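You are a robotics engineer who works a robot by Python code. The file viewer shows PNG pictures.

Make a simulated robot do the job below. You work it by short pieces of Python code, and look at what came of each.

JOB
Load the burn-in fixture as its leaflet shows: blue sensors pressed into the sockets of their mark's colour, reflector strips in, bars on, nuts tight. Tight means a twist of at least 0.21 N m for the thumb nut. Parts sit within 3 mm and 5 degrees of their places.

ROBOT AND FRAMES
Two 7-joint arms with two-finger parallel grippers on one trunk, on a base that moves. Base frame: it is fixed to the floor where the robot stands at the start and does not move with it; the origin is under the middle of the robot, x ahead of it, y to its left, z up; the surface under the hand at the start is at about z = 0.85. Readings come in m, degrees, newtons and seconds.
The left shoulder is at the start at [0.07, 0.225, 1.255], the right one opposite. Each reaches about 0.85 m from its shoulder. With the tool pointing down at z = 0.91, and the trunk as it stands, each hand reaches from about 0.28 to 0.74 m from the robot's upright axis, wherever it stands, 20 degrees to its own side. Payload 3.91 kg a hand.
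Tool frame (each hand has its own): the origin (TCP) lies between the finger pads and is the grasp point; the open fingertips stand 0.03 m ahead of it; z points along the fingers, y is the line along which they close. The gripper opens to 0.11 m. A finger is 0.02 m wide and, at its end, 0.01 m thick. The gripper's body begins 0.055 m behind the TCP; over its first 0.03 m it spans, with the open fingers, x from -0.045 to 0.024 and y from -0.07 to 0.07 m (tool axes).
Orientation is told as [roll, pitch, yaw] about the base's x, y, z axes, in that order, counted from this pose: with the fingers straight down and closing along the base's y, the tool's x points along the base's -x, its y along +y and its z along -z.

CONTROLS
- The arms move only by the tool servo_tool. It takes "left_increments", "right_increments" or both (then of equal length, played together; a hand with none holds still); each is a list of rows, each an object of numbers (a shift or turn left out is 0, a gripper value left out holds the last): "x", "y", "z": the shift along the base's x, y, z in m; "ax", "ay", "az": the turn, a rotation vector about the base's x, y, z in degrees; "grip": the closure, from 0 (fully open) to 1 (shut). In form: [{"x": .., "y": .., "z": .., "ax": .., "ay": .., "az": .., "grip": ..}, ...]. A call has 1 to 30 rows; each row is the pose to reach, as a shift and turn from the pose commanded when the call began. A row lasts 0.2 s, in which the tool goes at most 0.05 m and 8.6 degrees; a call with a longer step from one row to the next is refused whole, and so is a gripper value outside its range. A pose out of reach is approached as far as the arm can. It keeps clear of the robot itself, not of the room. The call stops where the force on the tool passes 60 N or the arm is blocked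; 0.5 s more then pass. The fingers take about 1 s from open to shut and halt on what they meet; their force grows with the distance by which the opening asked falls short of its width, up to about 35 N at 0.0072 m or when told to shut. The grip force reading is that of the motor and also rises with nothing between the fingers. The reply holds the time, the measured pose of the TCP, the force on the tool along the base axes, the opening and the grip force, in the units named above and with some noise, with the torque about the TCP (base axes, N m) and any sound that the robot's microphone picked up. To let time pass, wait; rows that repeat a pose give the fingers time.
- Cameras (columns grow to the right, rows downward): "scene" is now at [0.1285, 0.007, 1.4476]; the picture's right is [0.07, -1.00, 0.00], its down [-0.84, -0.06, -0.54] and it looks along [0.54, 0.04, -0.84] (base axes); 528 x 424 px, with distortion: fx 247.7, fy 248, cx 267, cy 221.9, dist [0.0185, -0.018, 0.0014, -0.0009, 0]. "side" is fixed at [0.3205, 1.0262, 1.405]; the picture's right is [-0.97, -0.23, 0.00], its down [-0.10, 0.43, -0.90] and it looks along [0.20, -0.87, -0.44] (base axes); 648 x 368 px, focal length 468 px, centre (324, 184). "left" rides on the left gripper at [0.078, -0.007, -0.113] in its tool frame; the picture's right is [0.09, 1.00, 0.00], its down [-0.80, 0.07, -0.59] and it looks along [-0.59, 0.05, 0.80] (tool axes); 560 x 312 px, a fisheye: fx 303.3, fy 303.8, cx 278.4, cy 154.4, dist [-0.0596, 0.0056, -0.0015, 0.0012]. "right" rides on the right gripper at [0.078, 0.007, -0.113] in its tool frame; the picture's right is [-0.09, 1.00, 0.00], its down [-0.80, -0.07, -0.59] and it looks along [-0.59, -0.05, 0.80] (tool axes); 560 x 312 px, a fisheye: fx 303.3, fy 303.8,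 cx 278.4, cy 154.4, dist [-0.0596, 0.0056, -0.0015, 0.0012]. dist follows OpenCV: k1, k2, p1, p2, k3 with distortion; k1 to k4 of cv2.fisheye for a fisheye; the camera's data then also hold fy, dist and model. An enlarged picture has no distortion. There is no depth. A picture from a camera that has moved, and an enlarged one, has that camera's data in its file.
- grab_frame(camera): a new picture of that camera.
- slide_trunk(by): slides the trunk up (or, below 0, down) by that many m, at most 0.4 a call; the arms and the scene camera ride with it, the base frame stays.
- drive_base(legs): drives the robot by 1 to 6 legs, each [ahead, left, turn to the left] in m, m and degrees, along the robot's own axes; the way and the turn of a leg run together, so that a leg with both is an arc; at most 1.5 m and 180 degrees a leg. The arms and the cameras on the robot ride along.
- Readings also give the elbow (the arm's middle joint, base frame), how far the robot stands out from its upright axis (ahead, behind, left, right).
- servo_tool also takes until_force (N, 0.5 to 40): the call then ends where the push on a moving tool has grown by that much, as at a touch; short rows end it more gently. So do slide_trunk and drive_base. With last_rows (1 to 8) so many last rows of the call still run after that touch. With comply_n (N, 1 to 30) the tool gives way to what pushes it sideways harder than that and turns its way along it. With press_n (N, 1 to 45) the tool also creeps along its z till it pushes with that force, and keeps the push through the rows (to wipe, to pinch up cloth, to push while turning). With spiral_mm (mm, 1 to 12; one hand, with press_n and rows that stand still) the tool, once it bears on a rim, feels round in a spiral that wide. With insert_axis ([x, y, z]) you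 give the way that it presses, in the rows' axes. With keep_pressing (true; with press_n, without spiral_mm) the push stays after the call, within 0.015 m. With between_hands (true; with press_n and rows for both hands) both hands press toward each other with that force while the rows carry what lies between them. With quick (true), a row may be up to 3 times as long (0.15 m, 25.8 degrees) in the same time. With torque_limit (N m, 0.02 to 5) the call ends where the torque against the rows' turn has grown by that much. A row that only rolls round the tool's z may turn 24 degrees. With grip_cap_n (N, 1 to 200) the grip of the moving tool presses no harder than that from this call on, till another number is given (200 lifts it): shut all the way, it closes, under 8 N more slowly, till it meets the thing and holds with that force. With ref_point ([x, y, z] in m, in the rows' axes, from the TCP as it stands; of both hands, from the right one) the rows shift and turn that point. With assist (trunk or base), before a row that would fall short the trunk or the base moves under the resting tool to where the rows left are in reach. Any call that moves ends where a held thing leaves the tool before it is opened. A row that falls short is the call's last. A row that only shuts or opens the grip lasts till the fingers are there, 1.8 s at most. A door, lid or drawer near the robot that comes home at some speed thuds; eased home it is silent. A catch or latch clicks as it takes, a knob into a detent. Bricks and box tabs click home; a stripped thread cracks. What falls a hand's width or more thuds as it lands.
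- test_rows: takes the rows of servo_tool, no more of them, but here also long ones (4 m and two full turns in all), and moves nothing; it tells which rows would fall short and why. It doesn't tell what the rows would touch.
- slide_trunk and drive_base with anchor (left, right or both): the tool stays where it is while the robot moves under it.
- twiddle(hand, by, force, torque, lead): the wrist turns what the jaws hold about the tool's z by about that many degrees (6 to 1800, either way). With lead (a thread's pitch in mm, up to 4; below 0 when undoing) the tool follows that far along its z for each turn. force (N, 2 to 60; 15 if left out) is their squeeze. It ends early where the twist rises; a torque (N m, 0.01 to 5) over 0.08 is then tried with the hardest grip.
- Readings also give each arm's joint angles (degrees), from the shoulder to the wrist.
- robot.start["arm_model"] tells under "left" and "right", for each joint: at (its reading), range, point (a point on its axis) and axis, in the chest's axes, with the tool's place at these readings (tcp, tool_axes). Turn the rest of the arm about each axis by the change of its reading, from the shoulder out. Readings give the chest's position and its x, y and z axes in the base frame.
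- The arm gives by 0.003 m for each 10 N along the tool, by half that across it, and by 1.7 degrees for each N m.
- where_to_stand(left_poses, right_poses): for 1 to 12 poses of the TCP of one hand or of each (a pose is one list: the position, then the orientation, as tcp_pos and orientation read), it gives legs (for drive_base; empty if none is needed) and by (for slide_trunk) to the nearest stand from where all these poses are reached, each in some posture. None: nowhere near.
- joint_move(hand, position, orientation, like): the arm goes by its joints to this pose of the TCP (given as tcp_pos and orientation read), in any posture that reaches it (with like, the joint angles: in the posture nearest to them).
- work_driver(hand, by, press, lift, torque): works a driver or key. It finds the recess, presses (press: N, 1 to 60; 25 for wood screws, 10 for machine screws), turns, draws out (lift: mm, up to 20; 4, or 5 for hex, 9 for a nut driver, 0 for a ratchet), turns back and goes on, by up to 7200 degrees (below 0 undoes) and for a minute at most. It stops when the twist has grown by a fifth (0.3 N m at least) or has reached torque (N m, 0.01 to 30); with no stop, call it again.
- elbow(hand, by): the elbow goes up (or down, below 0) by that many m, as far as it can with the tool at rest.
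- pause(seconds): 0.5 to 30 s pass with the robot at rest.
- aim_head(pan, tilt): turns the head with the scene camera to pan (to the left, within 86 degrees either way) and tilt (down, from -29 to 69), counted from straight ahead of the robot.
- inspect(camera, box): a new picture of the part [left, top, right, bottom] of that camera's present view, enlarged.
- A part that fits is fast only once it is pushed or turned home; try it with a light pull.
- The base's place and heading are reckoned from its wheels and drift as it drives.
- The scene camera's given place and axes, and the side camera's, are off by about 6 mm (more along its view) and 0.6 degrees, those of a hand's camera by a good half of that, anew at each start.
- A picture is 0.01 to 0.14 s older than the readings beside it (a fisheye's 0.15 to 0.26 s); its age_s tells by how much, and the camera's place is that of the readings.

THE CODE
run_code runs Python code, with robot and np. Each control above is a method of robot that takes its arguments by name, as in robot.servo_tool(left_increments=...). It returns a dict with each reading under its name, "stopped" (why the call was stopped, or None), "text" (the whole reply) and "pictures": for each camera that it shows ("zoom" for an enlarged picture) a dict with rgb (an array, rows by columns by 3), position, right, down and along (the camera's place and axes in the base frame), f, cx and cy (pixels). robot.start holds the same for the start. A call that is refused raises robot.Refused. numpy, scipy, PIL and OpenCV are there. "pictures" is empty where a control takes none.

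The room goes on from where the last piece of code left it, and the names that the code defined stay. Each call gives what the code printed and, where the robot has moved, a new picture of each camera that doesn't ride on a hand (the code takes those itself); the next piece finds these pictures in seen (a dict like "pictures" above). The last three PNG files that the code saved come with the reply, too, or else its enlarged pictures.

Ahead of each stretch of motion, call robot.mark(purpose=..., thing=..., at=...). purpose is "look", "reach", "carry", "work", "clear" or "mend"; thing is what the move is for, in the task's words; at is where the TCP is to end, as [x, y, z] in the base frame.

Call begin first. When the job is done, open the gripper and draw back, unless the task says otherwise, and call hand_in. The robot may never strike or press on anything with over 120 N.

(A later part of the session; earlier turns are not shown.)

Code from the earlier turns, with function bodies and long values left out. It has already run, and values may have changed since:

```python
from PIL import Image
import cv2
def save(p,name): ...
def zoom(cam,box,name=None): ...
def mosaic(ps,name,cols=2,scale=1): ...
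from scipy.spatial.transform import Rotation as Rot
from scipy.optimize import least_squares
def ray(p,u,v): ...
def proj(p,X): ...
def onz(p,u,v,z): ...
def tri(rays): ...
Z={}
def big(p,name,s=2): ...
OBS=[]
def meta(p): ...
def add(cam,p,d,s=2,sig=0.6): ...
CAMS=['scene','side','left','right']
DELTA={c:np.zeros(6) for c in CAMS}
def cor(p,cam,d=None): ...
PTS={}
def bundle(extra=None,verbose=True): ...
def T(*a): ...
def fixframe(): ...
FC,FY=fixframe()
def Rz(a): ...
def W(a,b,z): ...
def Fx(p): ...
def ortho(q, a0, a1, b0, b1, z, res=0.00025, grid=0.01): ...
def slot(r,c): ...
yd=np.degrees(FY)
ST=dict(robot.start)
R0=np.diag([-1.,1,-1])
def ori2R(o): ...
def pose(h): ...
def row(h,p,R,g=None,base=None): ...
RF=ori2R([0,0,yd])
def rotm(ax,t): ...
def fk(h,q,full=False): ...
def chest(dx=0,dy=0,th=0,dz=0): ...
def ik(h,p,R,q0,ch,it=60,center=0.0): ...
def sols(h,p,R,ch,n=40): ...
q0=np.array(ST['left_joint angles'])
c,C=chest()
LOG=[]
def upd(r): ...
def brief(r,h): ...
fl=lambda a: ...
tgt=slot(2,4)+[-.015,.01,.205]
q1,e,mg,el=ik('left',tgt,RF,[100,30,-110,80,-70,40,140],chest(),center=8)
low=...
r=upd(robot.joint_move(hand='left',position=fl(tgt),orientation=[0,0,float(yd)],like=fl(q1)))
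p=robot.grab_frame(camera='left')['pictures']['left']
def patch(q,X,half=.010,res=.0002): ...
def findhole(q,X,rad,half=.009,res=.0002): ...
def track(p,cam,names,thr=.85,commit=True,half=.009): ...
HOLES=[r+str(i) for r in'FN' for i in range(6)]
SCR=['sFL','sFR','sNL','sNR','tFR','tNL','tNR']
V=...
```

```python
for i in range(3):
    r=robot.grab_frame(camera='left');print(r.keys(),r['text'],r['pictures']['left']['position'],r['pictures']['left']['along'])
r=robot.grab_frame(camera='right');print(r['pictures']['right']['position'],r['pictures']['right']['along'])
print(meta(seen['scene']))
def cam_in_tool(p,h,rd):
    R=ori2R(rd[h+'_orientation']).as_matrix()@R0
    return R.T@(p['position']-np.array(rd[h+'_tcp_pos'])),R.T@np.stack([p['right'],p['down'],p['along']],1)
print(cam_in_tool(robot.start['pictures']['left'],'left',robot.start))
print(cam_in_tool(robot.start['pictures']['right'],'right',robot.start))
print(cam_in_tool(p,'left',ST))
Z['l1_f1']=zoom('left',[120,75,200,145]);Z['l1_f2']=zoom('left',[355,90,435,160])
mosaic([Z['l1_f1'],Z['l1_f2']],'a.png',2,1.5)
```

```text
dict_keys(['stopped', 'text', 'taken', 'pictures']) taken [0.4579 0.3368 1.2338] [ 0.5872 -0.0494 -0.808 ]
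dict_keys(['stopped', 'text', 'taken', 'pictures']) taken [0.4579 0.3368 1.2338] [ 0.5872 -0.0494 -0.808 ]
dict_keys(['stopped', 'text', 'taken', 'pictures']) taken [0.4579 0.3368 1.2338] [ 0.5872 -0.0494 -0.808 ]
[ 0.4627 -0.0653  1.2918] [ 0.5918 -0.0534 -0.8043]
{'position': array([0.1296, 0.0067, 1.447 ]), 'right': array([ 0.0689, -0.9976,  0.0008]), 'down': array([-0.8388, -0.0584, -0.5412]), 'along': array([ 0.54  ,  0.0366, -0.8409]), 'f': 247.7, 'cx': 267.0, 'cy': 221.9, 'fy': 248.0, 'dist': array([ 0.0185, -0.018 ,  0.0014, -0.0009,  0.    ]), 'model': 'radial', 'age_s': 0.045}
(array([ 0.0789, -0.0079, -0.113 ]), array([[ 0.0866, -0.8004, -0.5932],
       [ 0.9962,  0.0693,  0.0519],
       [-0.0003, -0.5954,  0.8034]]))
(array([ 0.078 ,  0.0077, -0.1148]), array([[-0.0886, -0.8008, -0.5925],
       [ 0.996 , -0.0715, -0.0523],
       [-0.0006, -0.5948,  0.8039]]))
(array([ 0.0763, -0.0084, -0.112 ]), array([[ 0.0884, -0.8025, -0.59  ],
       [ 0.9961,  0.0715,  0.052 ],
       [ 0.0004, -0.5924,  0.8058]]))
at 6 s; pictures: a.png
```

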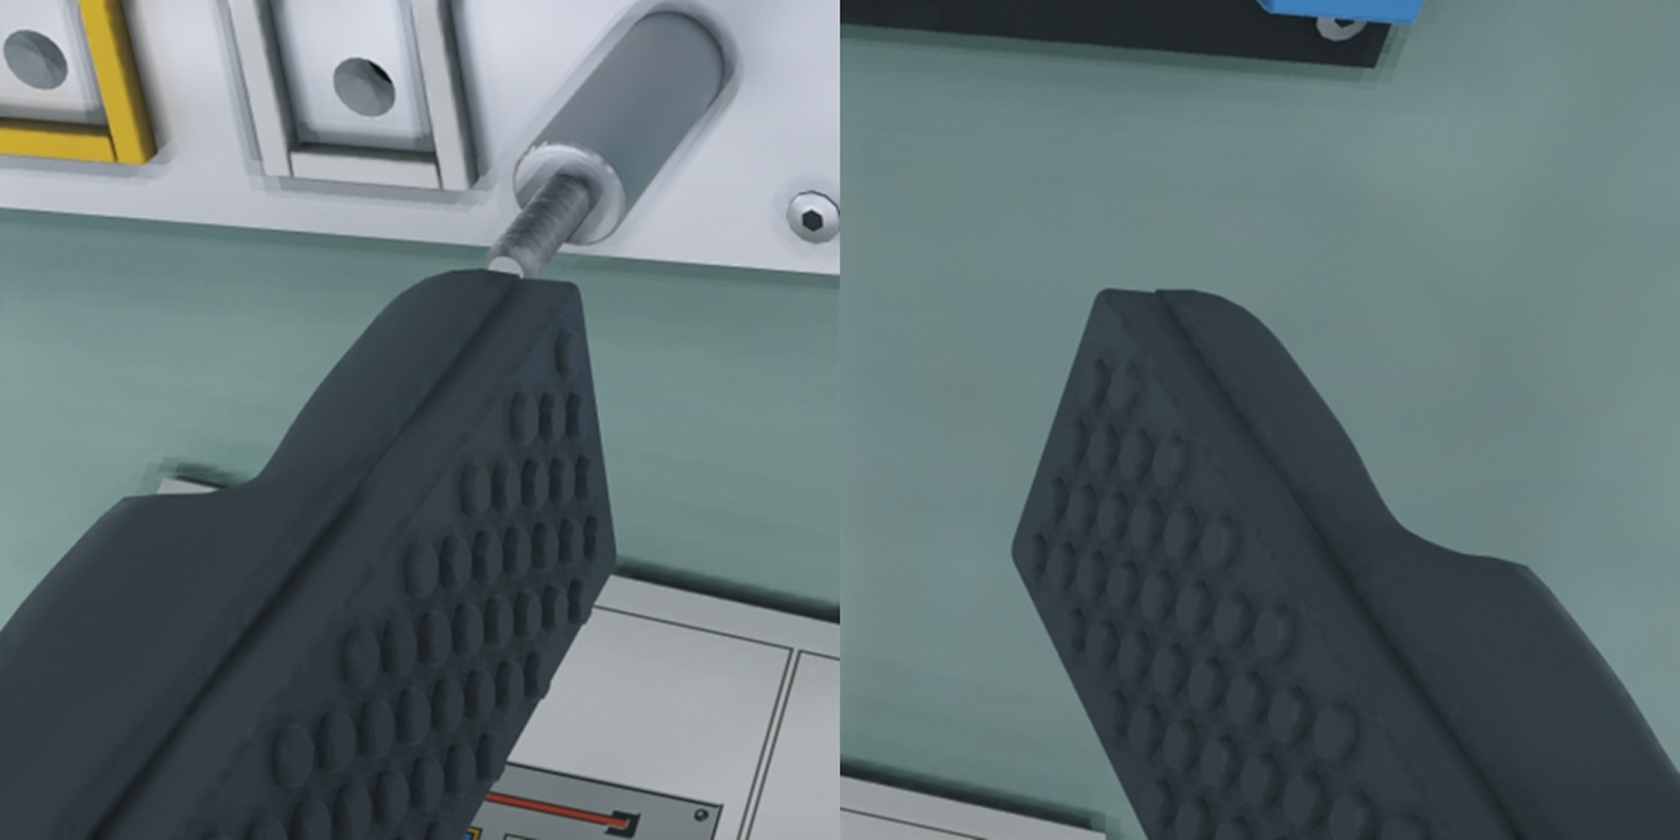

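```python
def retrack(k,cam,names):
    p=Z[k];n0=len(OBS);o,v=track(p,cam,names)
    new=OBS[n0:];old=[x for x in OBS[:n0] if not(x[0]==cam and x[1]['f']==p['f'] and x[1]['cx']==p['cx'] and np.allclose(x[1]['position'],p['position']) and x[2] in o)]
    OBS[:]=old+new
for k,cam in(('r_fix','right'),('l_fix','left'),('l_tray','left'),('sc_fixR','scene'),('sc_fixL','scene'),('sc_tray','scene'),('l1_a','left'),('l1_b','left')): retrack(k,cam,HOLES+SCR)
bundle()
MR={'left':cam_in_tool(robot.start['pictures']['left'],'left',robot.start)[1]/2+cam_in_tool(p,'left',ST)[1]/2}
MR['left']=Rot.from_matrix(MR['left']).as_matrix()
FING={'left':[(meta(Z['l1_f1']),578/1.5,288/1.5,[.0097,-.055,.0297]),(meta(Z['l1_f1']),616/1.5,555/1.5,[-.0097,-.055,.0297]),(meta(Z['l1_f2']),261/1.5,290/1.5,[.0097,.055,.0297]),(meta(Z['l1_f2']),172/1.5,553/1.5,[-.0097,.055,.0297])]}
MT={}
def mount(h):
    Rm=MR[h]@Rot.from_rotvec(DELTA[h][3:]).as_matrix()
    rays=[]
    for m,u,v,X in FING[h]:
        d=Rm@np.array([(u-m['cx'])/m['f'],(v-m['cy'])/m['f'],1]);rays.append((np.array(X),d/np.linalg.norm(d)))
    t,e=tri(rays);MT[h]=(t,Rm);print('mount',h,t*1e3,np.round(np.array(e)*1e3,2),'by delta',(np.array([.0777,-.0078 if h=='left' else .0078,-.1133])+MR[h]@DELTA[h][:3])*1e3)
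mount('left')
```

```text
rms 0.6024159717831947
scene [ 16.1984  -1.4746 -14.2566] [-0.0893  0.2368  0.4209]
side [-4.1044  1.928  -6.524 ] [-0.1346 -0.1881 -0.0028]
left [3.7695 0.1985 3.5568] [ 0.162   0.1642 -0.0388]
right [-0.9807 -0.4151 -1.4559] [ 0.0928  0.1915 -0.1705]
F0 [0.5702 0.1669 0.8785] [1.6153 2.3071 2.2998]
F1 [0.5626 0.1209 0.8784] [1.5556 2.1716 2.3013]
F2 [0.555  0.0748 0.8784] [1.5059 2.0391 2.3048]
F3 [0.5474 0.0289 0.8784] [1.4574 1.9146 2.3048]
F4 [ 0.5398 -0.0172  0.8784] [1.4149 1.7982 2.3062]
F5 [ 0.5322 -0.0632  0.8784] [1.3752 1.6894 2.3063]
N0 [0.4682 0.1837 0.8785] [1.6319 2.3544 2.2898]
N1 [0.4605 0.1377 0.8786] [1.5811 2.2158 2.2866]
N2 [0.453  0.0917 0.8785] [1.5349 2.0816 2.2858]
N3 [0.4454 0.0457 0.8784] [1.4931 1.9538 2.2858]
N4 [ 0.4378 -0.0004  0.8785] [1.4573 1.8334 2.2876]
N5 [ 0.4301 -0.0464  0.8785] [1.4254 1.7191 2.2862]
n0 [ 0.7024 -0.2188  0.862 ] [2.062 2.841 3.039]
n1 [ 0.7634 -0.2273  0.861 ] [2.2444 2.8804 3.0518]
n2 [ 0.8296 -0.26    0.8609] [2.5134 3.0708 3.1226]
pFL [0.5695 0.2139 0.9533] [1.6718 2.4371 2.23  ]
pFR [ 0.5166 -0.1066  0.9538] [1.4273 1.6011 2.36  ]
pNL [0.4677 0.2299 0.954 ] [1.6887 2.4758 2.212 ]
pNR [ 0.4143 -0.0897  0.9544] [1.4015 1.5992 2.3522]
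rFL [ 0.6199 -0.2316  0.8506] [1.9055 3.0155 3.156 ]
rNL [ 0.3355 -0.1823  0.8521] [1.5416 1.5086 2.6618]
sFL [0.5945 0.2277 0.8801] [1.714  2.4915 2.2974]
sFR [ 0.5358 -0.1284  0.88  ] [1.3234 1.564  2.312 ]
sNL [0.4067 0.2588 0.8802] [1.7639 2.5683 2.2747]
sNR [ 0.3475 -0.0975  0.8804] [1.484  1.6304 2.323 ]
tFR [0.5785 0.2937 0.8655] [1.7713 2.6965 2.374 ]
tNL [0.4376 0.5332 0.8656] [2.1267 3.3789 2.3537]
tNR [0.4029 0.3233 0.8654] [1.847  2.7575 2.3169]
mount left [  74.3405   -6.4817 -107.6691] [0.45 0.56 0.25 0.18] by delta [  75.7666   -3.8462 -110.5561]
at 6 s; pictures: none, as the robot has not moved
```

```python
def curve(P,rad=.04):
    P=[np.array(p,float) for p in P];out=[P[0]]
    for i in range(1,len(P)-1):
        a,b,c_=P[i-1],P[i],P[i+1];la,lc=np.linalg.norm(a-b),np.linalg.norm(c_-b)
        rr=rad[i-1] if hasattr(rad,'__len__') else rad
        ra=min(rr,la*(1 if i==1 else .5));rc=min(rr,lc*(1 if i==len(P)-2 else .5))
        s,e=b+(a-b)/max(la,1e-9)*ra,b+(c_-b)/max(lc,1e-9)*rc
        out+=[(1-t)**2*s+2*t*(1-t)*b+t*t*e for t in np.linspace(0,1,15)]
    out.append(P[-1]);out=np.array(out)
    s=np.concatenate([[0],np.cumsum(np.linalg.norm(np.diff(out,axis=0),axis=1))])
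    return out,s
def profile(L,vmax=.044,acc=.014,n=None):
    # distance per row: ramp up, cruise, ramp down
    k=n or 1
    while True:
        i=np.arange(k);v=np.minimum(vmax,acc*np.minimum(i+.7,(k-i-.5)*.8))
        if v.sum()>=L or n: break
        k+=1
    return np.cumsum(v)/v.sum()
def smooth(x): x=np.clip(x,0,1);return x*x*(3-2*x)
def rows(h,P,R1=None,g=None,rad=.04,vmax=.044,acc=.014,n=None,rwin=(0,1),gwin=(0,.6),base=None,hold=0):
    p0,Ra=base or pose(h)
    pts,s=curve([p0]+list(P),rad);L=s[-1]
    rv=np.zeros(3) if R1 is None else (R1*Ra.inv()).as_rotvec()
    k=n or len(profile(L,vmax,acc))
    while True:
        f=profile(L,vmax,acc,k)
        tt=(np.arange(k)+1)/k
        w=smooth((tt-rwin[0])/(rwin[1]-rwin[0]))
        if n or np.degrees(np.linalg.norm(rv))*np.diff(np.r_[0,w]).max()<8.3: break
        k+=1
    out=[];g0=GR[h]
    for fi,wi,ti in zip(f,w,tt):
        p=np.array([np.interp(fi*L,s,pts[:,j]) for j in range(3)])
        gi=None if g is None else g0+(g-g0)*np.clip((ti-gwin[0])/(gwin[1]-gwin[0]),0,1)
        out.append(row(h,p,Rot.from_rotvec(rv*wi)*Ra,gi,(p0,Ra)))
    return out+[dict(out[-1]) for _ in range(hold)]
GR={'left':0.,'right':0.}
def gap2g(w): return 1-w/.11
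def servo(left=None,right=None,show=True,**kw):
    a={}
    if left: a['left_increments']=left
    if right: a['right_increments']=right
    r=upd(robot.servo_tool(**a,**kw))
    for h,x in(('left',left),('right',right)):
        if x:
            gs=[y['grip'] for y in x if 'grip' in y]
            if gs: GR[h]=gs[-1]
            if show: brief(r,h)
    return r
FC0,FY0=FC.copy(),FY
Lr=rows('left',[slot(2,4)+[0,0,.11],slot(2,4)+[0,0,.055]],RF,g=gap2g(.031),n=9)
Rr=rows('right',[W(.05,-.335,1.07)],RF,n=9)
print(robot.test_rows(left_increments=Lr,right_increments=Rr)['text'])
robot.mark(purpose='reach',thing='green-marked blue sensor',at=fl(slot(2,4)+[0,0,.005]))
r=servo(Lr,Rr)
p=robot.grab_frame(camera='left')['pictures']['left'];pr=robot.grab_frame(camera='right')['pictures']['right']
print(cam_in_tool(p,'left',ST)[0],cam_in_tool(pr,'right',ST)[0])
big(p,'a.png',2);big(pr,'b.png',2)
```

```text
every row is in reach
t=8.8 left fix [ 37.1 266.1 973.8] ori [0.1, -0.1, -9.7] F [-0.1, 0.3, 0.4] M [0.02, 0.01, 0.01] gap 0.0312 gf 0.0 stop None
    ["left joints allow a turn about the tool's z of: [290.0, -60.0]", "right joints allow a turn about the tool's z of: [20.0, -320.0]"]
t=8.8 right fix [  49.8 -335.5 1069.6] ori [0.2, 0.1, -9.6] F [0.2, 0.2, -0.4] M [-0.02, 0.01, 0.02] gap 0.11 gf 0.1 stop None
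    ["left joints allow a turn about the tool's z of: [290.0, -60.0]", "right joints allow a turn about the tool's z of: [20.0, -320.0]"]
[ 0.0783 -0.009  -0.1137] [ 0.0786  0.0058 -0.1148]
at 9 s; pictures: scene, side, a.png, b.png
```

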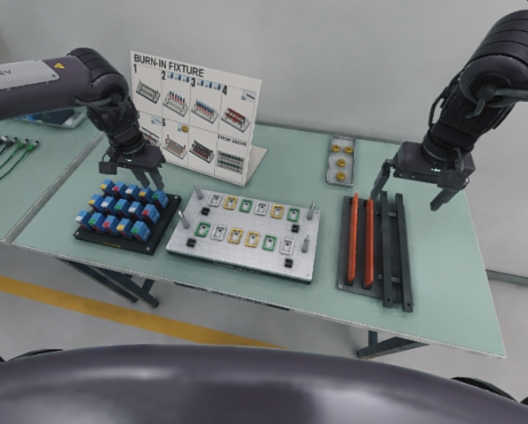

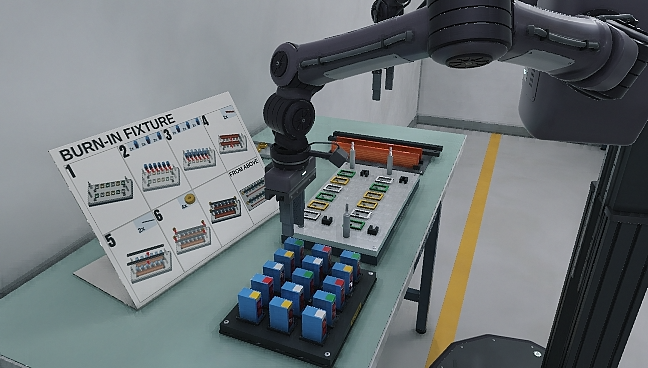

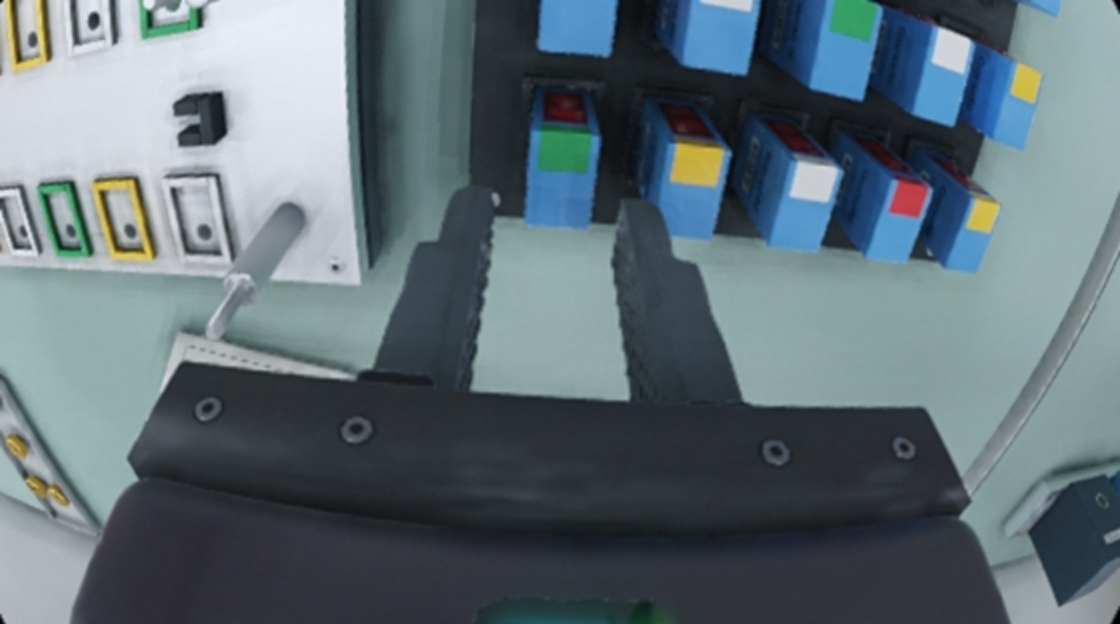

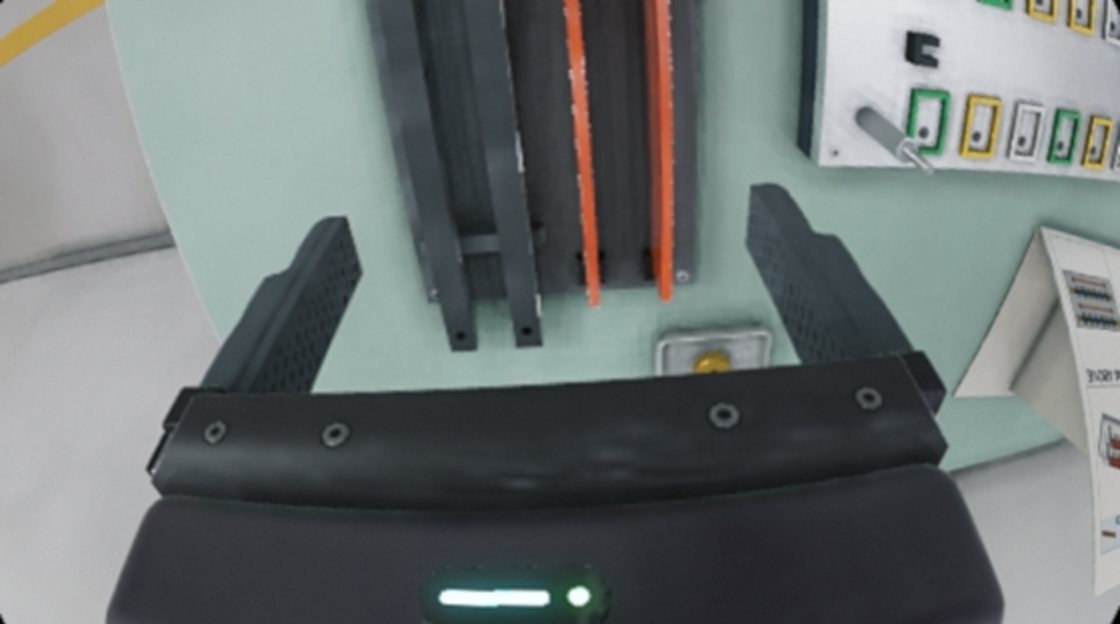

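```python
def edge(prof,g,sign):
    d=np.gradient(cv2.GaussianBlur(prof.astype(np.float32)[None],(0,0),1.5)[0])*sign
    i=int(np.argmax(d[2:-2]))+2;lo=max(i-5,0);hi=min(i+6,len(d));w=np.clip(d[lo:hi]-.3*d[i],0,None)
    return float((w*g[lo:hi]).sum()/w.sum()),float(d[i])
def findmark(q,X,half=.014,res=.0002):
    im,ok,AA,BB=patch(q,X,half,res)
    uv=proj(q,np.array([X+Rz(FY)@[a,b,0] for a in(.005,-.009) for b in(-.011,.011)]));H,Wd=q['rgb'].shape[:2]
    if uv.min()<1 or uv[:,0].max()>Wd-1 or uv[:,1].max()>H-1: return None
    f=im.astype(np.float32);s=(f[...,0]+.6*f[...,1]-1.3*f[...,2])/(f.sum(2)+30)*255
    ga=AA[:,0];gb=BB[0];db=0;da=0
    for it in range(2):
        m=(ga>da-.0075)&(ga<da-.0035);pb=s[m].mean(0)
        d=np.gradient(cv2.GaussianBlur(pb[None],(0,0),2)[0]);k=int(round(.0148/res));sc_=np.minimum(d[:-k],-d[k:]);i=int(sc_.argmax())
        lo=max(i-7,0);e1,s1=edge(pb[lo:i+8],gb[lo:i+8],1);e2,s2=edge(pb[i+k-7:i+k+8],gb[i+k-7:i+k+8],-1);db=(e1+e2)/2
        pa=s[:,np.abs(gb-db)<.004].mean(1);m=np.abs(ga)<.006;da,s3=edge(pa[m],ga[m],1)
    v=im.copy();px=lambda a,b:(int(round((half-b)/res-.5)),int(round((half-a)/res-.5)))
    cv2.circle(v,px(da,e1),2,(255,0,255),1);cv2.circle(v,px(da,e2),2,(255,0,255),1)
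    good=min(s1,s2,s3)>1.5 and abs(e1-e2-.0148)<.0012
    return X+Rz(FY)@[da,db,0],good,v,np.array([da,db,e1-e2])
for r_ in range(3):
    for c_ in range(5): PTS['m%d%d'%(r_,c_)]=slot(r_,c_)+Rz(FY)@[-.003,0,0]
MARKS=['m%d%d'%(r_,c_) for r_ in range(3) for c_ in range(5)]
def trackm(p,cam,names,commit=True):
    q=cor(p,cam);vis=[];out={}
    for n in names:
        f=findmark(q,PTS[n])
        if f is None: continue
        v=cv2.resize(f[2],(120,120));cv2.putText(v,n,(2,12),0,.42,(255,255,0) if f[1] else(255,0,0),1);vis.append(v)
        if f[1]:
            u=proj(q,f[0])[0];out[n]=f[3];pxmm=p['f']/np.linalg.norm(PTS[n]-q['position'])*1e-3
            if commit: OBS.append((cam,meta(p),n,u[0],u[1],max(.5,.12*pxmm)))
    return out,vis
Z['l2_a']=zoom('left',[0,0,190,150]);Z['l2_b']=zoom('left',[215,20,385,150]);Z['l2_c']=zoom('left',[340,0,540,150])
Z['r2_a']=zoom('right',[390,0,560,110])
V=[]
for k,cam in(('l_tray','left'),('l1_b','left'),('l2_b','left'),('l2_c','left'),('sc_tray','scene')):
    o,v=trackm(Z[k],cam,MARKS,commit=False);V+=v;print(k,{n:np.round(d*1e3,1) for n,d in o.items()})
for k,cam in(('l2_a','left'),('r2_a','right')):
    o,v=track(Z[k],cam,HOLES+SCR,commit=False,half=.011);V+=v;print({n:np.round(d*1e3,2) for n,d in o.items()})
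mosaic(V,'a.png',12)
big(Z['l2_b'],'b.png',2)
Z['r1_f1']=zoom('right',[125,90,205,160]);Z['r1_f2']=zoom('right',[350,75,430,145]);mosaic([Z['r1_f1'],Z['r1_f2']],'c.png',2,1.5)
```

```text
l_tray {'m00': array([-2.3,  2.8, 15.2]), 'm01': array([-2.7,  2.7, 14.3]), 'm02': array([-2.5,  2.7, 14.7]), 'm03': array([-2.4,  2.7, 14.9]), 'm04': array([-2.5,  2.7, 14.6]), 'm10': array([-2.5,  2.8, 14.9]), 'm11': array([-2.3,  2.8, 15.3]), 'm12': array([-2.7,  2.7, 14.5]), 'm13': array([-2.1,  2.7, 15.3]), 'm14': array([-2.4,  2.7, 14.7]), 'm20': array([-2.4,  2.8, 14.8]), 'm21': array([-2.7,  2.8, 14.5]), 'm22': array([-2.1,  2.8, 15.3]), 'm23': array([-2.2,  2.8, 14.8]), 'm24': array([-2.5,  2.8, 14.4])}
l1_b {'m01': array([-0.8,  1.1, 14.5]), 'm10': array([-1.2,  0.9, 14.7]), 'm11': array([-0.9,  1.2, 15.1]), 'm12': array([-1.1,  1.4, 14.4]), 'm13': array([-0.7,  1.7, 15.1]), 'm14': array([-0.8,  1.9, 14.7]), 'm20': array([-1.6,  0.9, 14.7]), 'm21': array([-1.6,  1.2, 14.5]), 'm22': array([-1.1,  1.5, 15.2]), 'm23': array([-1.2,  1.8, 14.8]), 'm24': array([-1.3,  2.1, 14.5])}
l2_b {'m23': array([-0.4,  3.9, 15. ]), 'm24': array([-0.5,  3.6, 14.8])}
l2_c {'m10': array([-1. ,  4.8, 14.9]), 'm11': array([-0.8,  4.5, 15.3]), 'm12': array([-1. ,  4.3, 14.7]), 'm13': array([-0.7,  4. , 15.3]), 'm20': array([-0.6,  4.6, 14.8]), 'm21': array([-0.6,  4.4, 14.7]), 'm22': array([-0.2,  4.2, 15.3])}
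sc_tray {'m00': array([-2.6,  0.8, 15.3]), 'm01': array([-3.1,  0.7, 14.4]), 'm02': array([-3. ,  0.4, 14.5]), 'm03': array([-2.6,  0.1, 14.9]), 'm04': array([-3. , -0.1, 14.4]), 'm10': array([-2.6,  0.9, 14.9]), 'm11': array([-2.3,  0.6, 15.4]), 'm12': array([-3. ,  0.5, 14.3]), 'm13': array([-2.2,  0.2, 15.4]), 'm14': array([-2.6, -0.1, 14.5]), 'm21': array([-2.8,  0.7, 14.3]), 'm22': array([-1.9,  0.4, 15.5]), 'm23': array([-2.1,  0.2, 15. ]), 'm24': array([-2.5,  0. , 14.3])}
{'F0': array([ 1.57, -1.42]), 'F1': array([ 1.6 , -2.36]), 'F2': array([ 1.49, -3.34]), 'F3': array([ 1.53, -4.8 ]), 'N1': array([-0.33, -2.52]), 'N2': array([-0.3 , -3.58]), 'N3': array([-0.33, -4.77]), 'sFL': array([ 2.07, -0.44]), 'sNL': array([-1.91, -0.52]), 'tNR': array([-1.94,  0.55])}
{'F0': array([1.07, 5.55]), 'F1': array([1.05, 4.87]), 'F2': array([1.01, 4.52]), 'F3': array([0.95, 4.16]), 'F4': array([0.92, 3.86]), 'F5': array([0.88, 3.65]), 'N0': array([0.07, 4.91]), 'N1': array([0.22, 4.73]), 'N2': array([0.32, 4.29]), 'N3': array([0.27, 3.95]), 'N4': array([-0.03,  3.97]), 'N5': array([-0.06,  3.69]), 'sFL': array([1.31, 5.39]), 'sFR': array([1.21, 3.18]), 'sNR': array([-0.5 ,  3.17]), 'tFR': array([1.05, 4.67])}
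at 9 s; pictures: a.png, b.png, c.png
```

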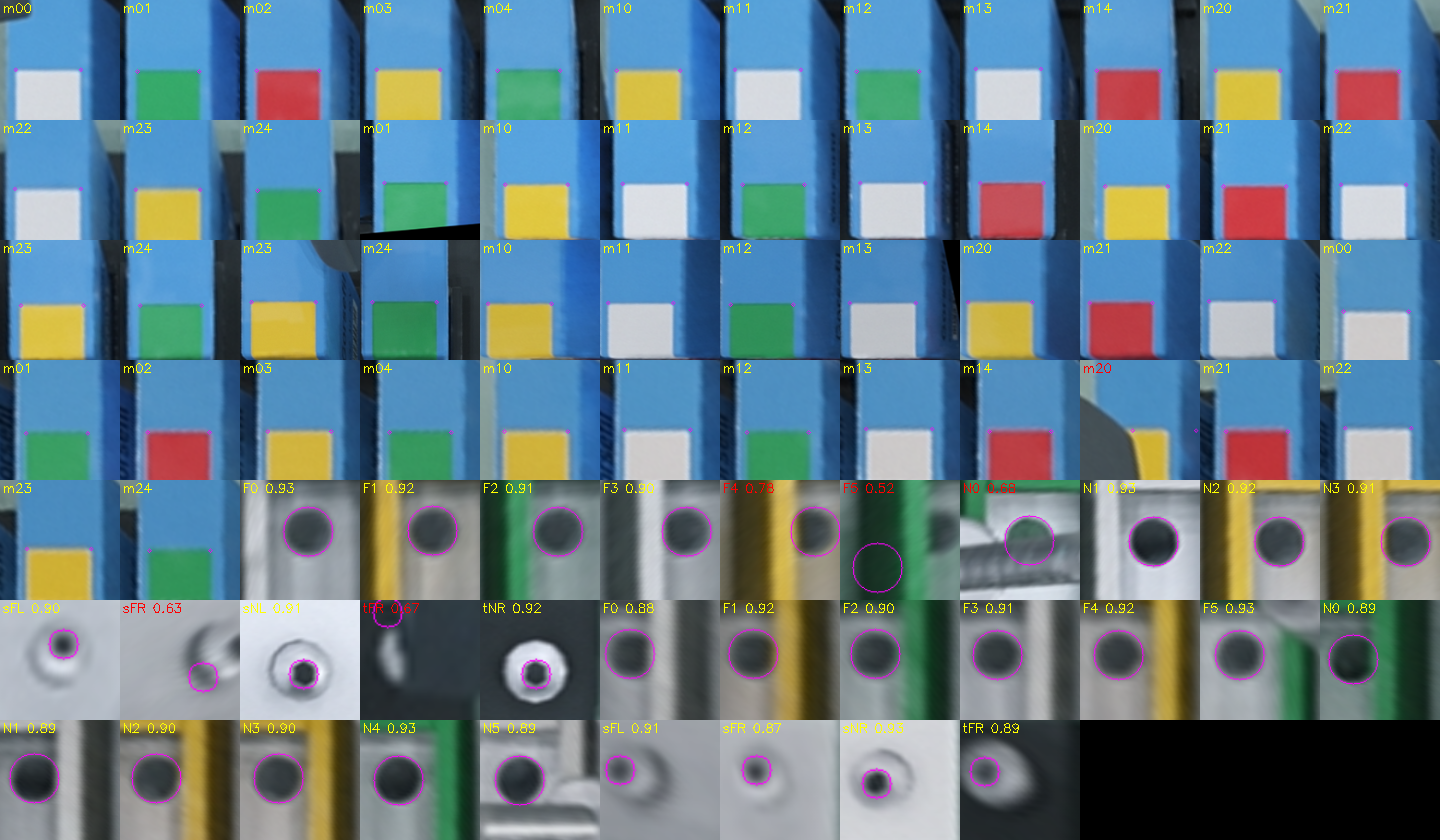

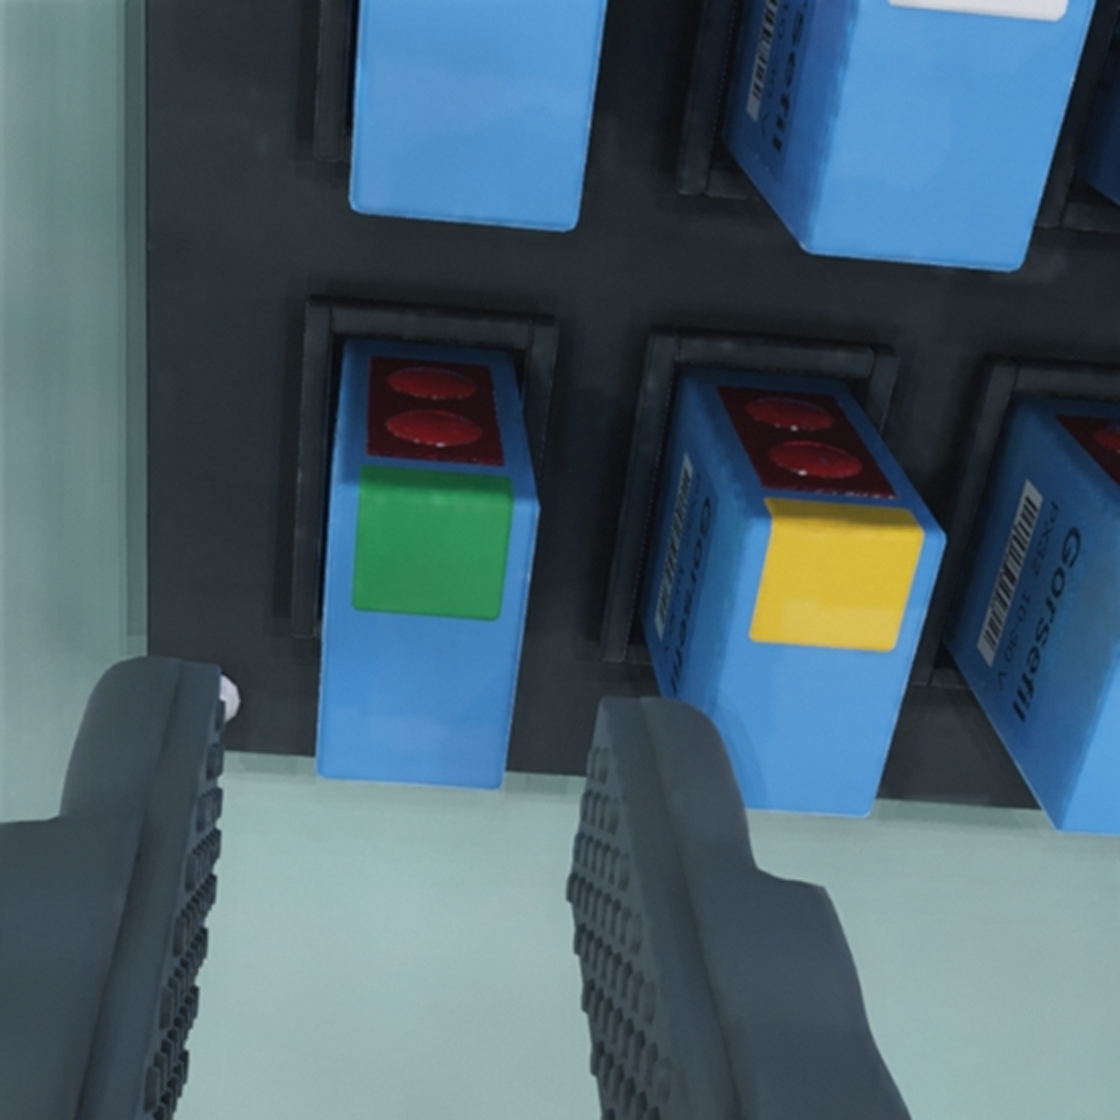

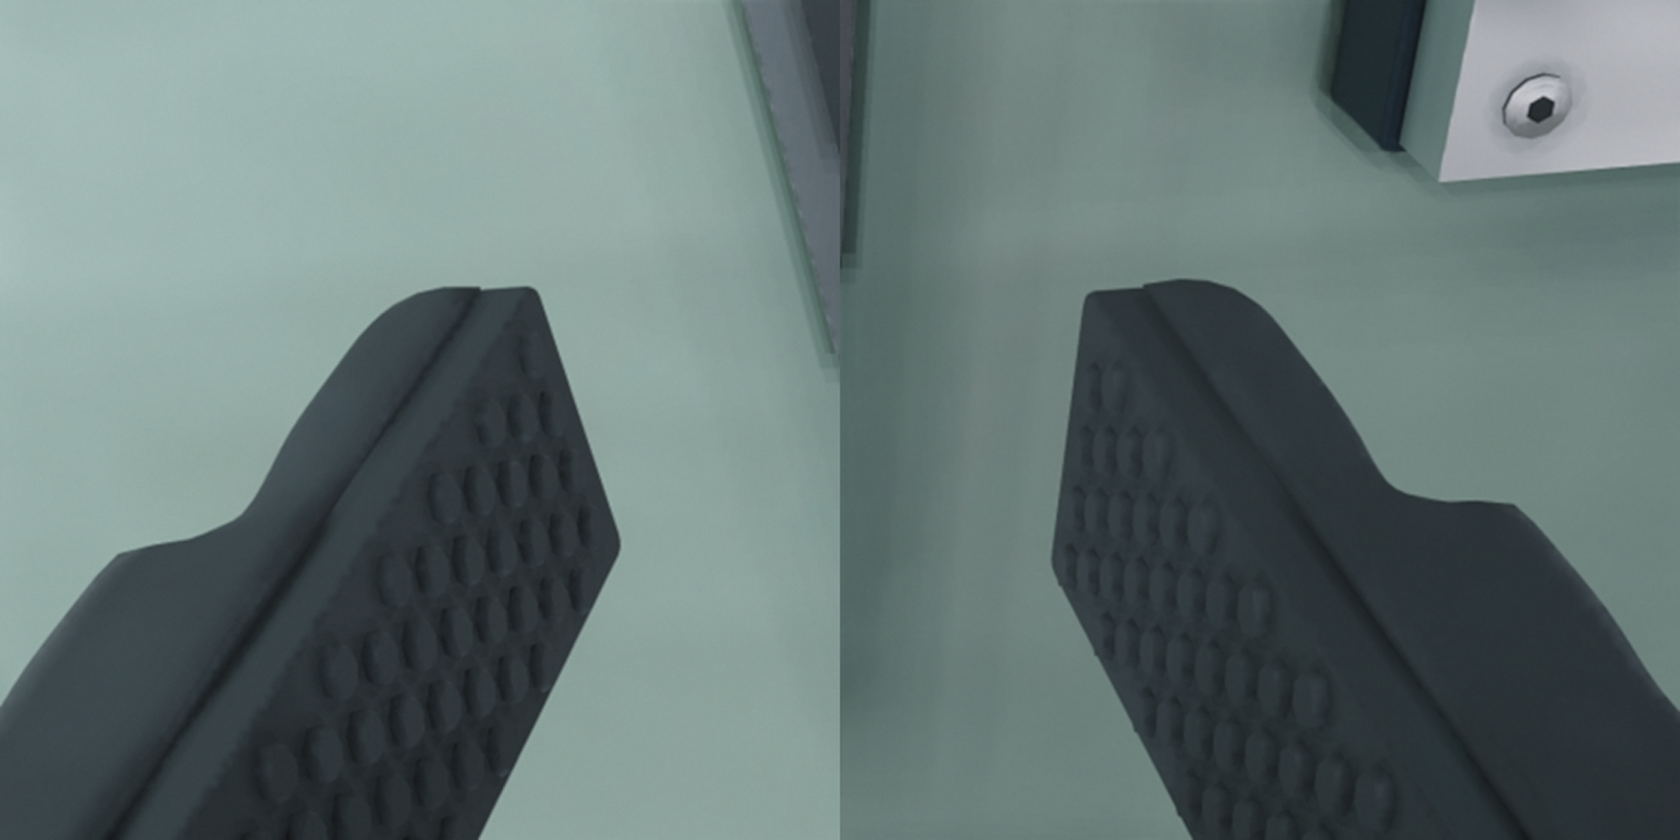

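```python
for k,cam in(('l_tray','left'),('l1_b','left'),('l2_b','left'),('l2_c','left'),('sc_tray','scene')): trackm(Z[k],cam,MARKS)
track(Z['l2_a'],'left',['F0','F1','F2','N1','N2','sFL','sNL','tNR'],half=.011)
track(Z['r2_a'],'right',['F2','F3','F4','F5','N2','N3','N4','sFR','sNR'],half=.011)
FING['left']+=[(meta(Z['l2_b']),220/2,665/2,[.0097,-.0156,.0297]),(meta(Z['l2_b']),601/2,698/2,[.0097,.0156,.0297]),(meta(Z['l2_b']),570/2,897/2,[-.0097,.0156,.0297])]
FING['right']=[(meta(Z['r1_f1']),537/1.5,288/1.5,[.0097,-.055,.0297]),(meta(Z['r1_f1']),621/1.5,548/1.5,[-.0097,-.055,.0297]),(meta(Z['r1_f2']),246/1.5,294/1.5,[.0097,.055,.0297]),(meta(Z['r1_f2']),211/1.5,565/1.5,[-.0097,.055,.0297])]
MR['right']=Rot.from_matrix(cam_in_tool(robot.start['pictures']['right'],'right',robot.start)[1]+cam_in_tool(pr,'right',ST)[1]).as_matrix() if False else None
def avgR(Ms): return Rot.from_matrix(np.array(Ms)).mean().as_matrix()
MR['right']=avgR([cam_in_tool(robot.start['pictures']['right'],'right',robot.start)[1],cam_in_tool(pr,'right',ST)[1]])
MR['left']=avgR([MR['left'],MR['left'],cam_in_tool(p,'left',ST)[1]])
print(MR)
MN={'left':np.array([.0779,-.0074,-.1133]),'right':np.array([.0779,.0074,-.1133])}
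from scipy.sparse import lil_matrix
VD={}
def vkey(cam,m): return (cam,)+tuple(np.round(m['position'],4))
def bundle2(sv=.001,sr=.001,pitch=None,verbose=True):
    names=sorted({o[2] for o in OBS if len({vkey(b[0],b[1]) for b in OBS if b[2]==o[2]})>=2})
    obs=[o for o in OBS if o[2] in names]
    views=sorted({vkey(o[0],o[1]) for o in obs if o[0] in('left','right')})
    X0=[PTS[n] if n in PTS else tri([ray(cor(o[1],o[0]),o[3],o[4]) for o in obs if o[2]==n])[0] for n in names]
    nv=len(views);x0=np.concatenate([DELTA[c] for c in CAMS]+[VD.get(v,np.zeros(6)) for v in views]+X0+[[0.]])
    groups={}
    for o in obs: groups.setdefault((vkey(o[0],o[1]),o[1]['f'],o[1]['cx'],o[1]['cy']),[]).append(o)
    G=[(k[0],g[0][0],g[0][1],[names.index(o[2]) for o in g],np.array([[o[3],o[4]] for o in g]),np.array([[o[5]] for o in g])) for k,g in groups.items()]
    def f(x):
        D={c:x[6*i:6*i+6] for i,c in enumerate(CAMS)};Vd={v:x[24+6*i:30+6*i] for i,v in enumerate(views)}
        PA=x[24+6*nv:-1].reshape(-1,3);P=dict(zip(names,PA));e=x[-1];r=[]
        for vk,cam,m,idx,uv,sg in G:
            r.append(((proj(cor(m,cam,D[cam]+Vd.get(vk,0)),PA[idx])-uv)/sg).ravel())
        for c in CAMS:
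            k=1 if c in('scene','side') else .55
            r.append(D[c]/(k*np.array([.006,.006,.01,.008,.008,.008])))
        for v in views: r.append(Vd[v]/np.array([sv]*3+[sr]*3))
        for grp in(HOLES,['sFL','sFR','sNL','sNR'],MARKS):
            hs=np.array([P[n][2] for n in grp if n in P]);r.append((hs-hs.mean())/.0002)
        for h in FING:
            Rm=MR[h]@Rot.from_rotvec(D[h][3:]).as_matrix();t=MN[h]+MR[h]@D[h][:3]
            for m,u,v,X in FING[h]:
                cc=Rm.T@(np.array(X)+[0,np.sign(X[1])*e,0]-t)
                r.append((cc[:2]/cc[2]-[(u-m['cx'])/m['f'],(v-m['cy'])/m['f']])*cc[2]/.0006)
        r.append([e/.0007])
        if pitch: r.append([(np.linalg.norm(P['F0']-P['F5'])/5-pitch)/.00003])
        return np.concatenate(r)
    s=least_squares(f,x0,loss='soft_l1',x_scale=.001,max_nfev=30)
    for i,c in enumerate(CAMS): DELTA[c]=s.x[6*i:6*i+6].copy()
    for i,v in enumerate(views): VD[v]=s.x[24+6*i:30+6*i].copy()
    PTS.update(dict(zip(names,s.x[24+6*nv:-1].reshape(-1,3))))
    print('cost',s.cost,'rms',np.sqrt(np.mean(s.fun**2)),'e',s.x[-1],'pitch',np.linalg.norm(PTS['F0']-PTS['F5'])/5,np.linalg.norm(PTS['m20']-PTS['m24'])/4,np.linalg.norm(PTS['m22']-PTS['m02'])/2)
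    for c in CAMS: print(c,DELTA[c][:3]*1e3,np.degrees(DELTA[c][3:]))
    for v in views: print(v,VD[v][:3]*1e3,np.degrees(VD[v][3:]))
    for h in FING: MT[h]=(MN[h]+MR[h]@DELTA[h][:3],MR[h]@Rot.from_rotvec(DELTA[h][3:]).as_matrix());print(h,MT[h][0])
    for n in('F0','N5','m24','m00','rNL','pFL'): print(n,PTS[n])
bundle2()
```

```text
{'left': array([[ 0.0872, -0.8014, -0.5918],
       [ 0.9962,  0.0702,  0.0517],
       [ 0.0001, -0.594 ,  0.8044]]), 'right': array([[-0.0887, -0.7999, -0.5935],
       [ 0.9961, -0.0713, -0.0528],
       [-0.0001, -0.5959,  0.8031]])}
cost 22.364111633657277 rms 0.35373163870210683 e 0.0007398815793578878 pitch 0.04608050532409527 0.04004749730616067 0.056321791237654316
scene [ 13.2225  -1.9844 -10.1772] [0.0417 0.3768 0.3871]
side [-2.4158 -1.8083  2.7194] [-0.1502 -0.2241  0.0386]
left [ 0.4754 -0.8452  4.3415] [-0.0609  0.2128 -0.0326]
right [ 1.4831 -0.1463 -1.1542] [ 0.1597  0.1623 -0.1872]
('left', np.float64(0.2992), np.float64(0.3378), np.float64(1.2834)) [-0.1682  0.3048  0.4219] [ 0.0217 -0.01   -0.0255]
('left', np.float64(0.4579), np.float64(0.3368), np.float64(1.2338)) [ 0.8096  0.7322 -2.7854] [-0.0224 -0.0014  0.0641]
('left', np.float64(0.472), np.float64(0.3257), np.float64(1.0873)) [-0.4984 -0.3421  0.2208] [-0.0078  0.0208 -0.0192]
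('right', np.float64(0.3877), np.float64(-0.2555), np.float64(1.1846)) [ 0.0476 -0.6048  0.5163] [ 0.0076  0.0301 -0.0238]
('right', np.float64(0.4625), np.float64(-0.0654), np.float64(1.2915)) [-0.004  -0.2293 -0.1109] [ 0.0059 -0.022   0.016 ]
left [ 0.076  -0.0068 -0.1093]
right [ 0.0786  0.0089 -0.1141]
F0 [0.5689 0.1663 0.883 ]
N5 [ 0.4303 -0.0444  0.883 ]
m24 [0.546  0.3223 0.9181]
m00 [0.4618 0.4985 0.9181]
rNL [ 0.3367 -0.1787  0.8569]
pFL [0.5682 0.2126 0.9571]
at 9 s; pictures: none, as the robot has not moved
```

```python
FC,FY=fixframe();yd=np.degrees(FY);RF=ori2R([0,0,yd]);print(FC,yd)
def tool_from_cam(q,h):
    Rc=np.stack([q['right'],q['down'],q['along']],1);t,Rm=MT[h]
    Rt=Rc@Rm.T;return q['position']-Rt@t,Rot.from_matrix(Rt@R0)
for h,m,rd in(('left',robot.start['pictures']['left'],robot.start),('left',Z['l1_a'],LOG[0]),('left',Z['l2_a'],LOG[1]),('right',robot.start['pictures']['right'],robot.start),('right',Z['r2_a'],LOG[1])):
    tp,tR=tool_from_cam(cor(m,h,DELTA[h]+VD[vkey(h,m)]),h)
    print(h,(tp-rd[h+'_tcp_pos'])*1e3,tR.as_euler('xyz',degrees=True)-rd[h+'_orientation'],Fx(tp)*1e3)
for n in HOLES+MARKS+['pFL','pFR','pNL','pNR']: print(n,np.round(Fx(PTS[n])*1e3,1))
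q=cor(Z['l2_b'],'left',DELTA['left']+VD[vkey('left',Z['l2_b'])])
Image.fromarray(ortho(q,0.0,0.07,0.24,0.33,0.918,0.0001,0.005)).save('a.png')
```

```text
[0.4709 0.0658 0.8847] -9.412645144353979
left [-0.3321 -0.6284 -0.3611] [ 0.0098 -0.0785 -0.0194] [-137.5068  260.0993 1170.0389]
left [ 0.2099 -0.2462  1.2461] [0.0061 0.1008 0.0211] [  19.0729  272.7595 1122.7461]
left [-0.7663 -1.9736  0.0071] [ 0.0039 -0.0291 -0.012 ] [ 36.6833 263.2847 973.8071]
right [-0.505   0.3818  1.3491] [ 0.0276  0.0834 -0.0207] [  90.8466 -125.4356 1178.0491]
right [-0.9734 -1.4004  0.8622] [-0.0246 -0.0702  0.0315] [  48.1278 -337.7629 1070.4622]
F0 [ 80.2 115.1 883. ]
F1 [ 80.2  69.1 883. ]
F2 [ 80.2  23.  883. ]
F3 [ 80.2 -23.1 883. ]
F4 [ 80.2 -69.2 883. ]
F5 [  80.2 -115.3  883. ]
N0 [-22.  115.1 883. ]
N1 [-22.1  69.  883. ]
N2 [-22.   23.  882.9]
N3 [-22.  -23.1 882.9]
N4 [-22.1 -69.2 883. ]
N5 [ -22.1 -115.3  883. ]
m00 [-79.7 425.4 918.1]
m01 [-80.1 385.4 918.1]
m02 [-80.1 345.4 918.1]
m03 [-79.9 305.3 918.1]
m04 [-80.2 265.3 918.1]
m10 [-23.8 425.5 918.1]
m11 [-23.6 385.4 918.1]
m12 [-24.  345.4 918.1]
m13 [-23.6 305.3 918.1]
m14 [-23.9 265.3 918.1]
m20 [ 32.3 425.5 918.1]
m21 [ 32.1 385.5 918.1]
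m22 [ 32.5 345.4 918.1]
m23 [ 32.3 305.3 918.1]
m24 [ 32.1 265.3 918.1]
pFL [ 72.  160.7 957.1]
pFR [  71.9 -160.   957.6]
pNL [-30.2 160.  957.7]
pNR [ -30.4 -160.   957.7]
at 9 s; pictures: a.png
```

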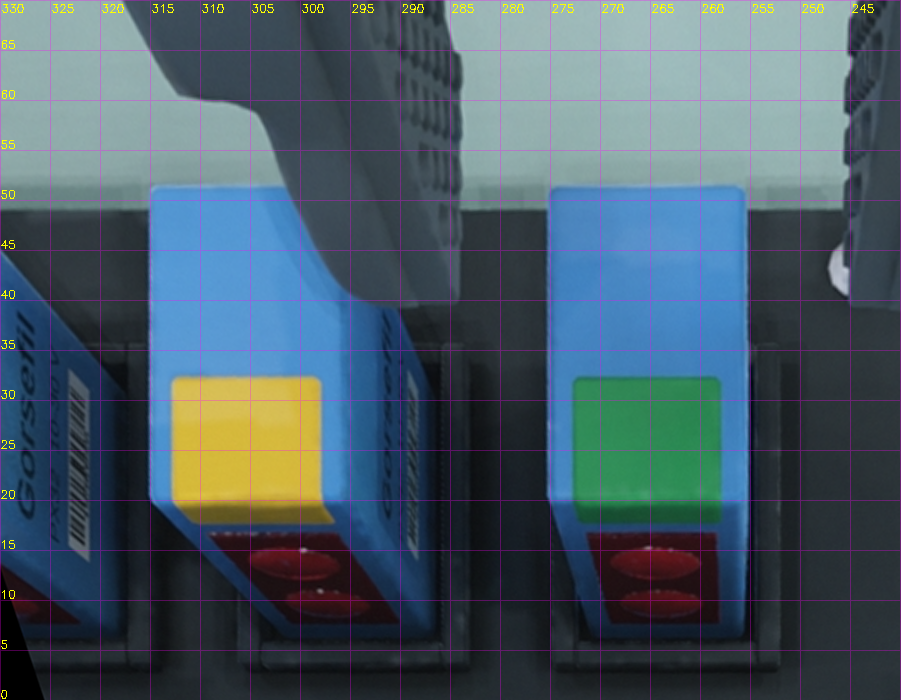

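```python
TP={}
TP['left']=tool_from_cam(cor(Z['l2_b'],'left',DELTA['left']+VD[vkey('left',Z['l2_b'])]),'left')
def slot(r,c): return W(-0.0767+0.05615*r,0.42545-0.04004*c,0.918)
ZG=0.923
t=slot(2,4);t[2]=ZG
robot.mark(purpose='reach',thing='green-marked blue sensor',at=fl(t))
R_=rows('left',[t+[0,0,.032],t],RF,base=TP['left'],rad=.01,acc=.008)
R_.append(dict(R_[-1],grip=1.0))
print(len(R_))
r=servo(R_)
Z['g']=zoom('left',[200,20,360,190]);big(Z['g'],'a.png',2)
Z['gs']=zoom('side',[250,190,350,280]);big(Z['gs'],'b.png',2)
```

```text
7
t=10.9 left fix [ 35.6 266.7 923.3] ori [0.1, 0.0, -9.2] F [0.2, -0.5, 1.0] M [0.01, -0.02, -0.02] gap 0.019 gf 34.8 stop None
    ["left joints allow a turn about the tool's z of: [290.0, -60.0]"]
at 11 s; pictures: scene, side, a.png, b.png
```

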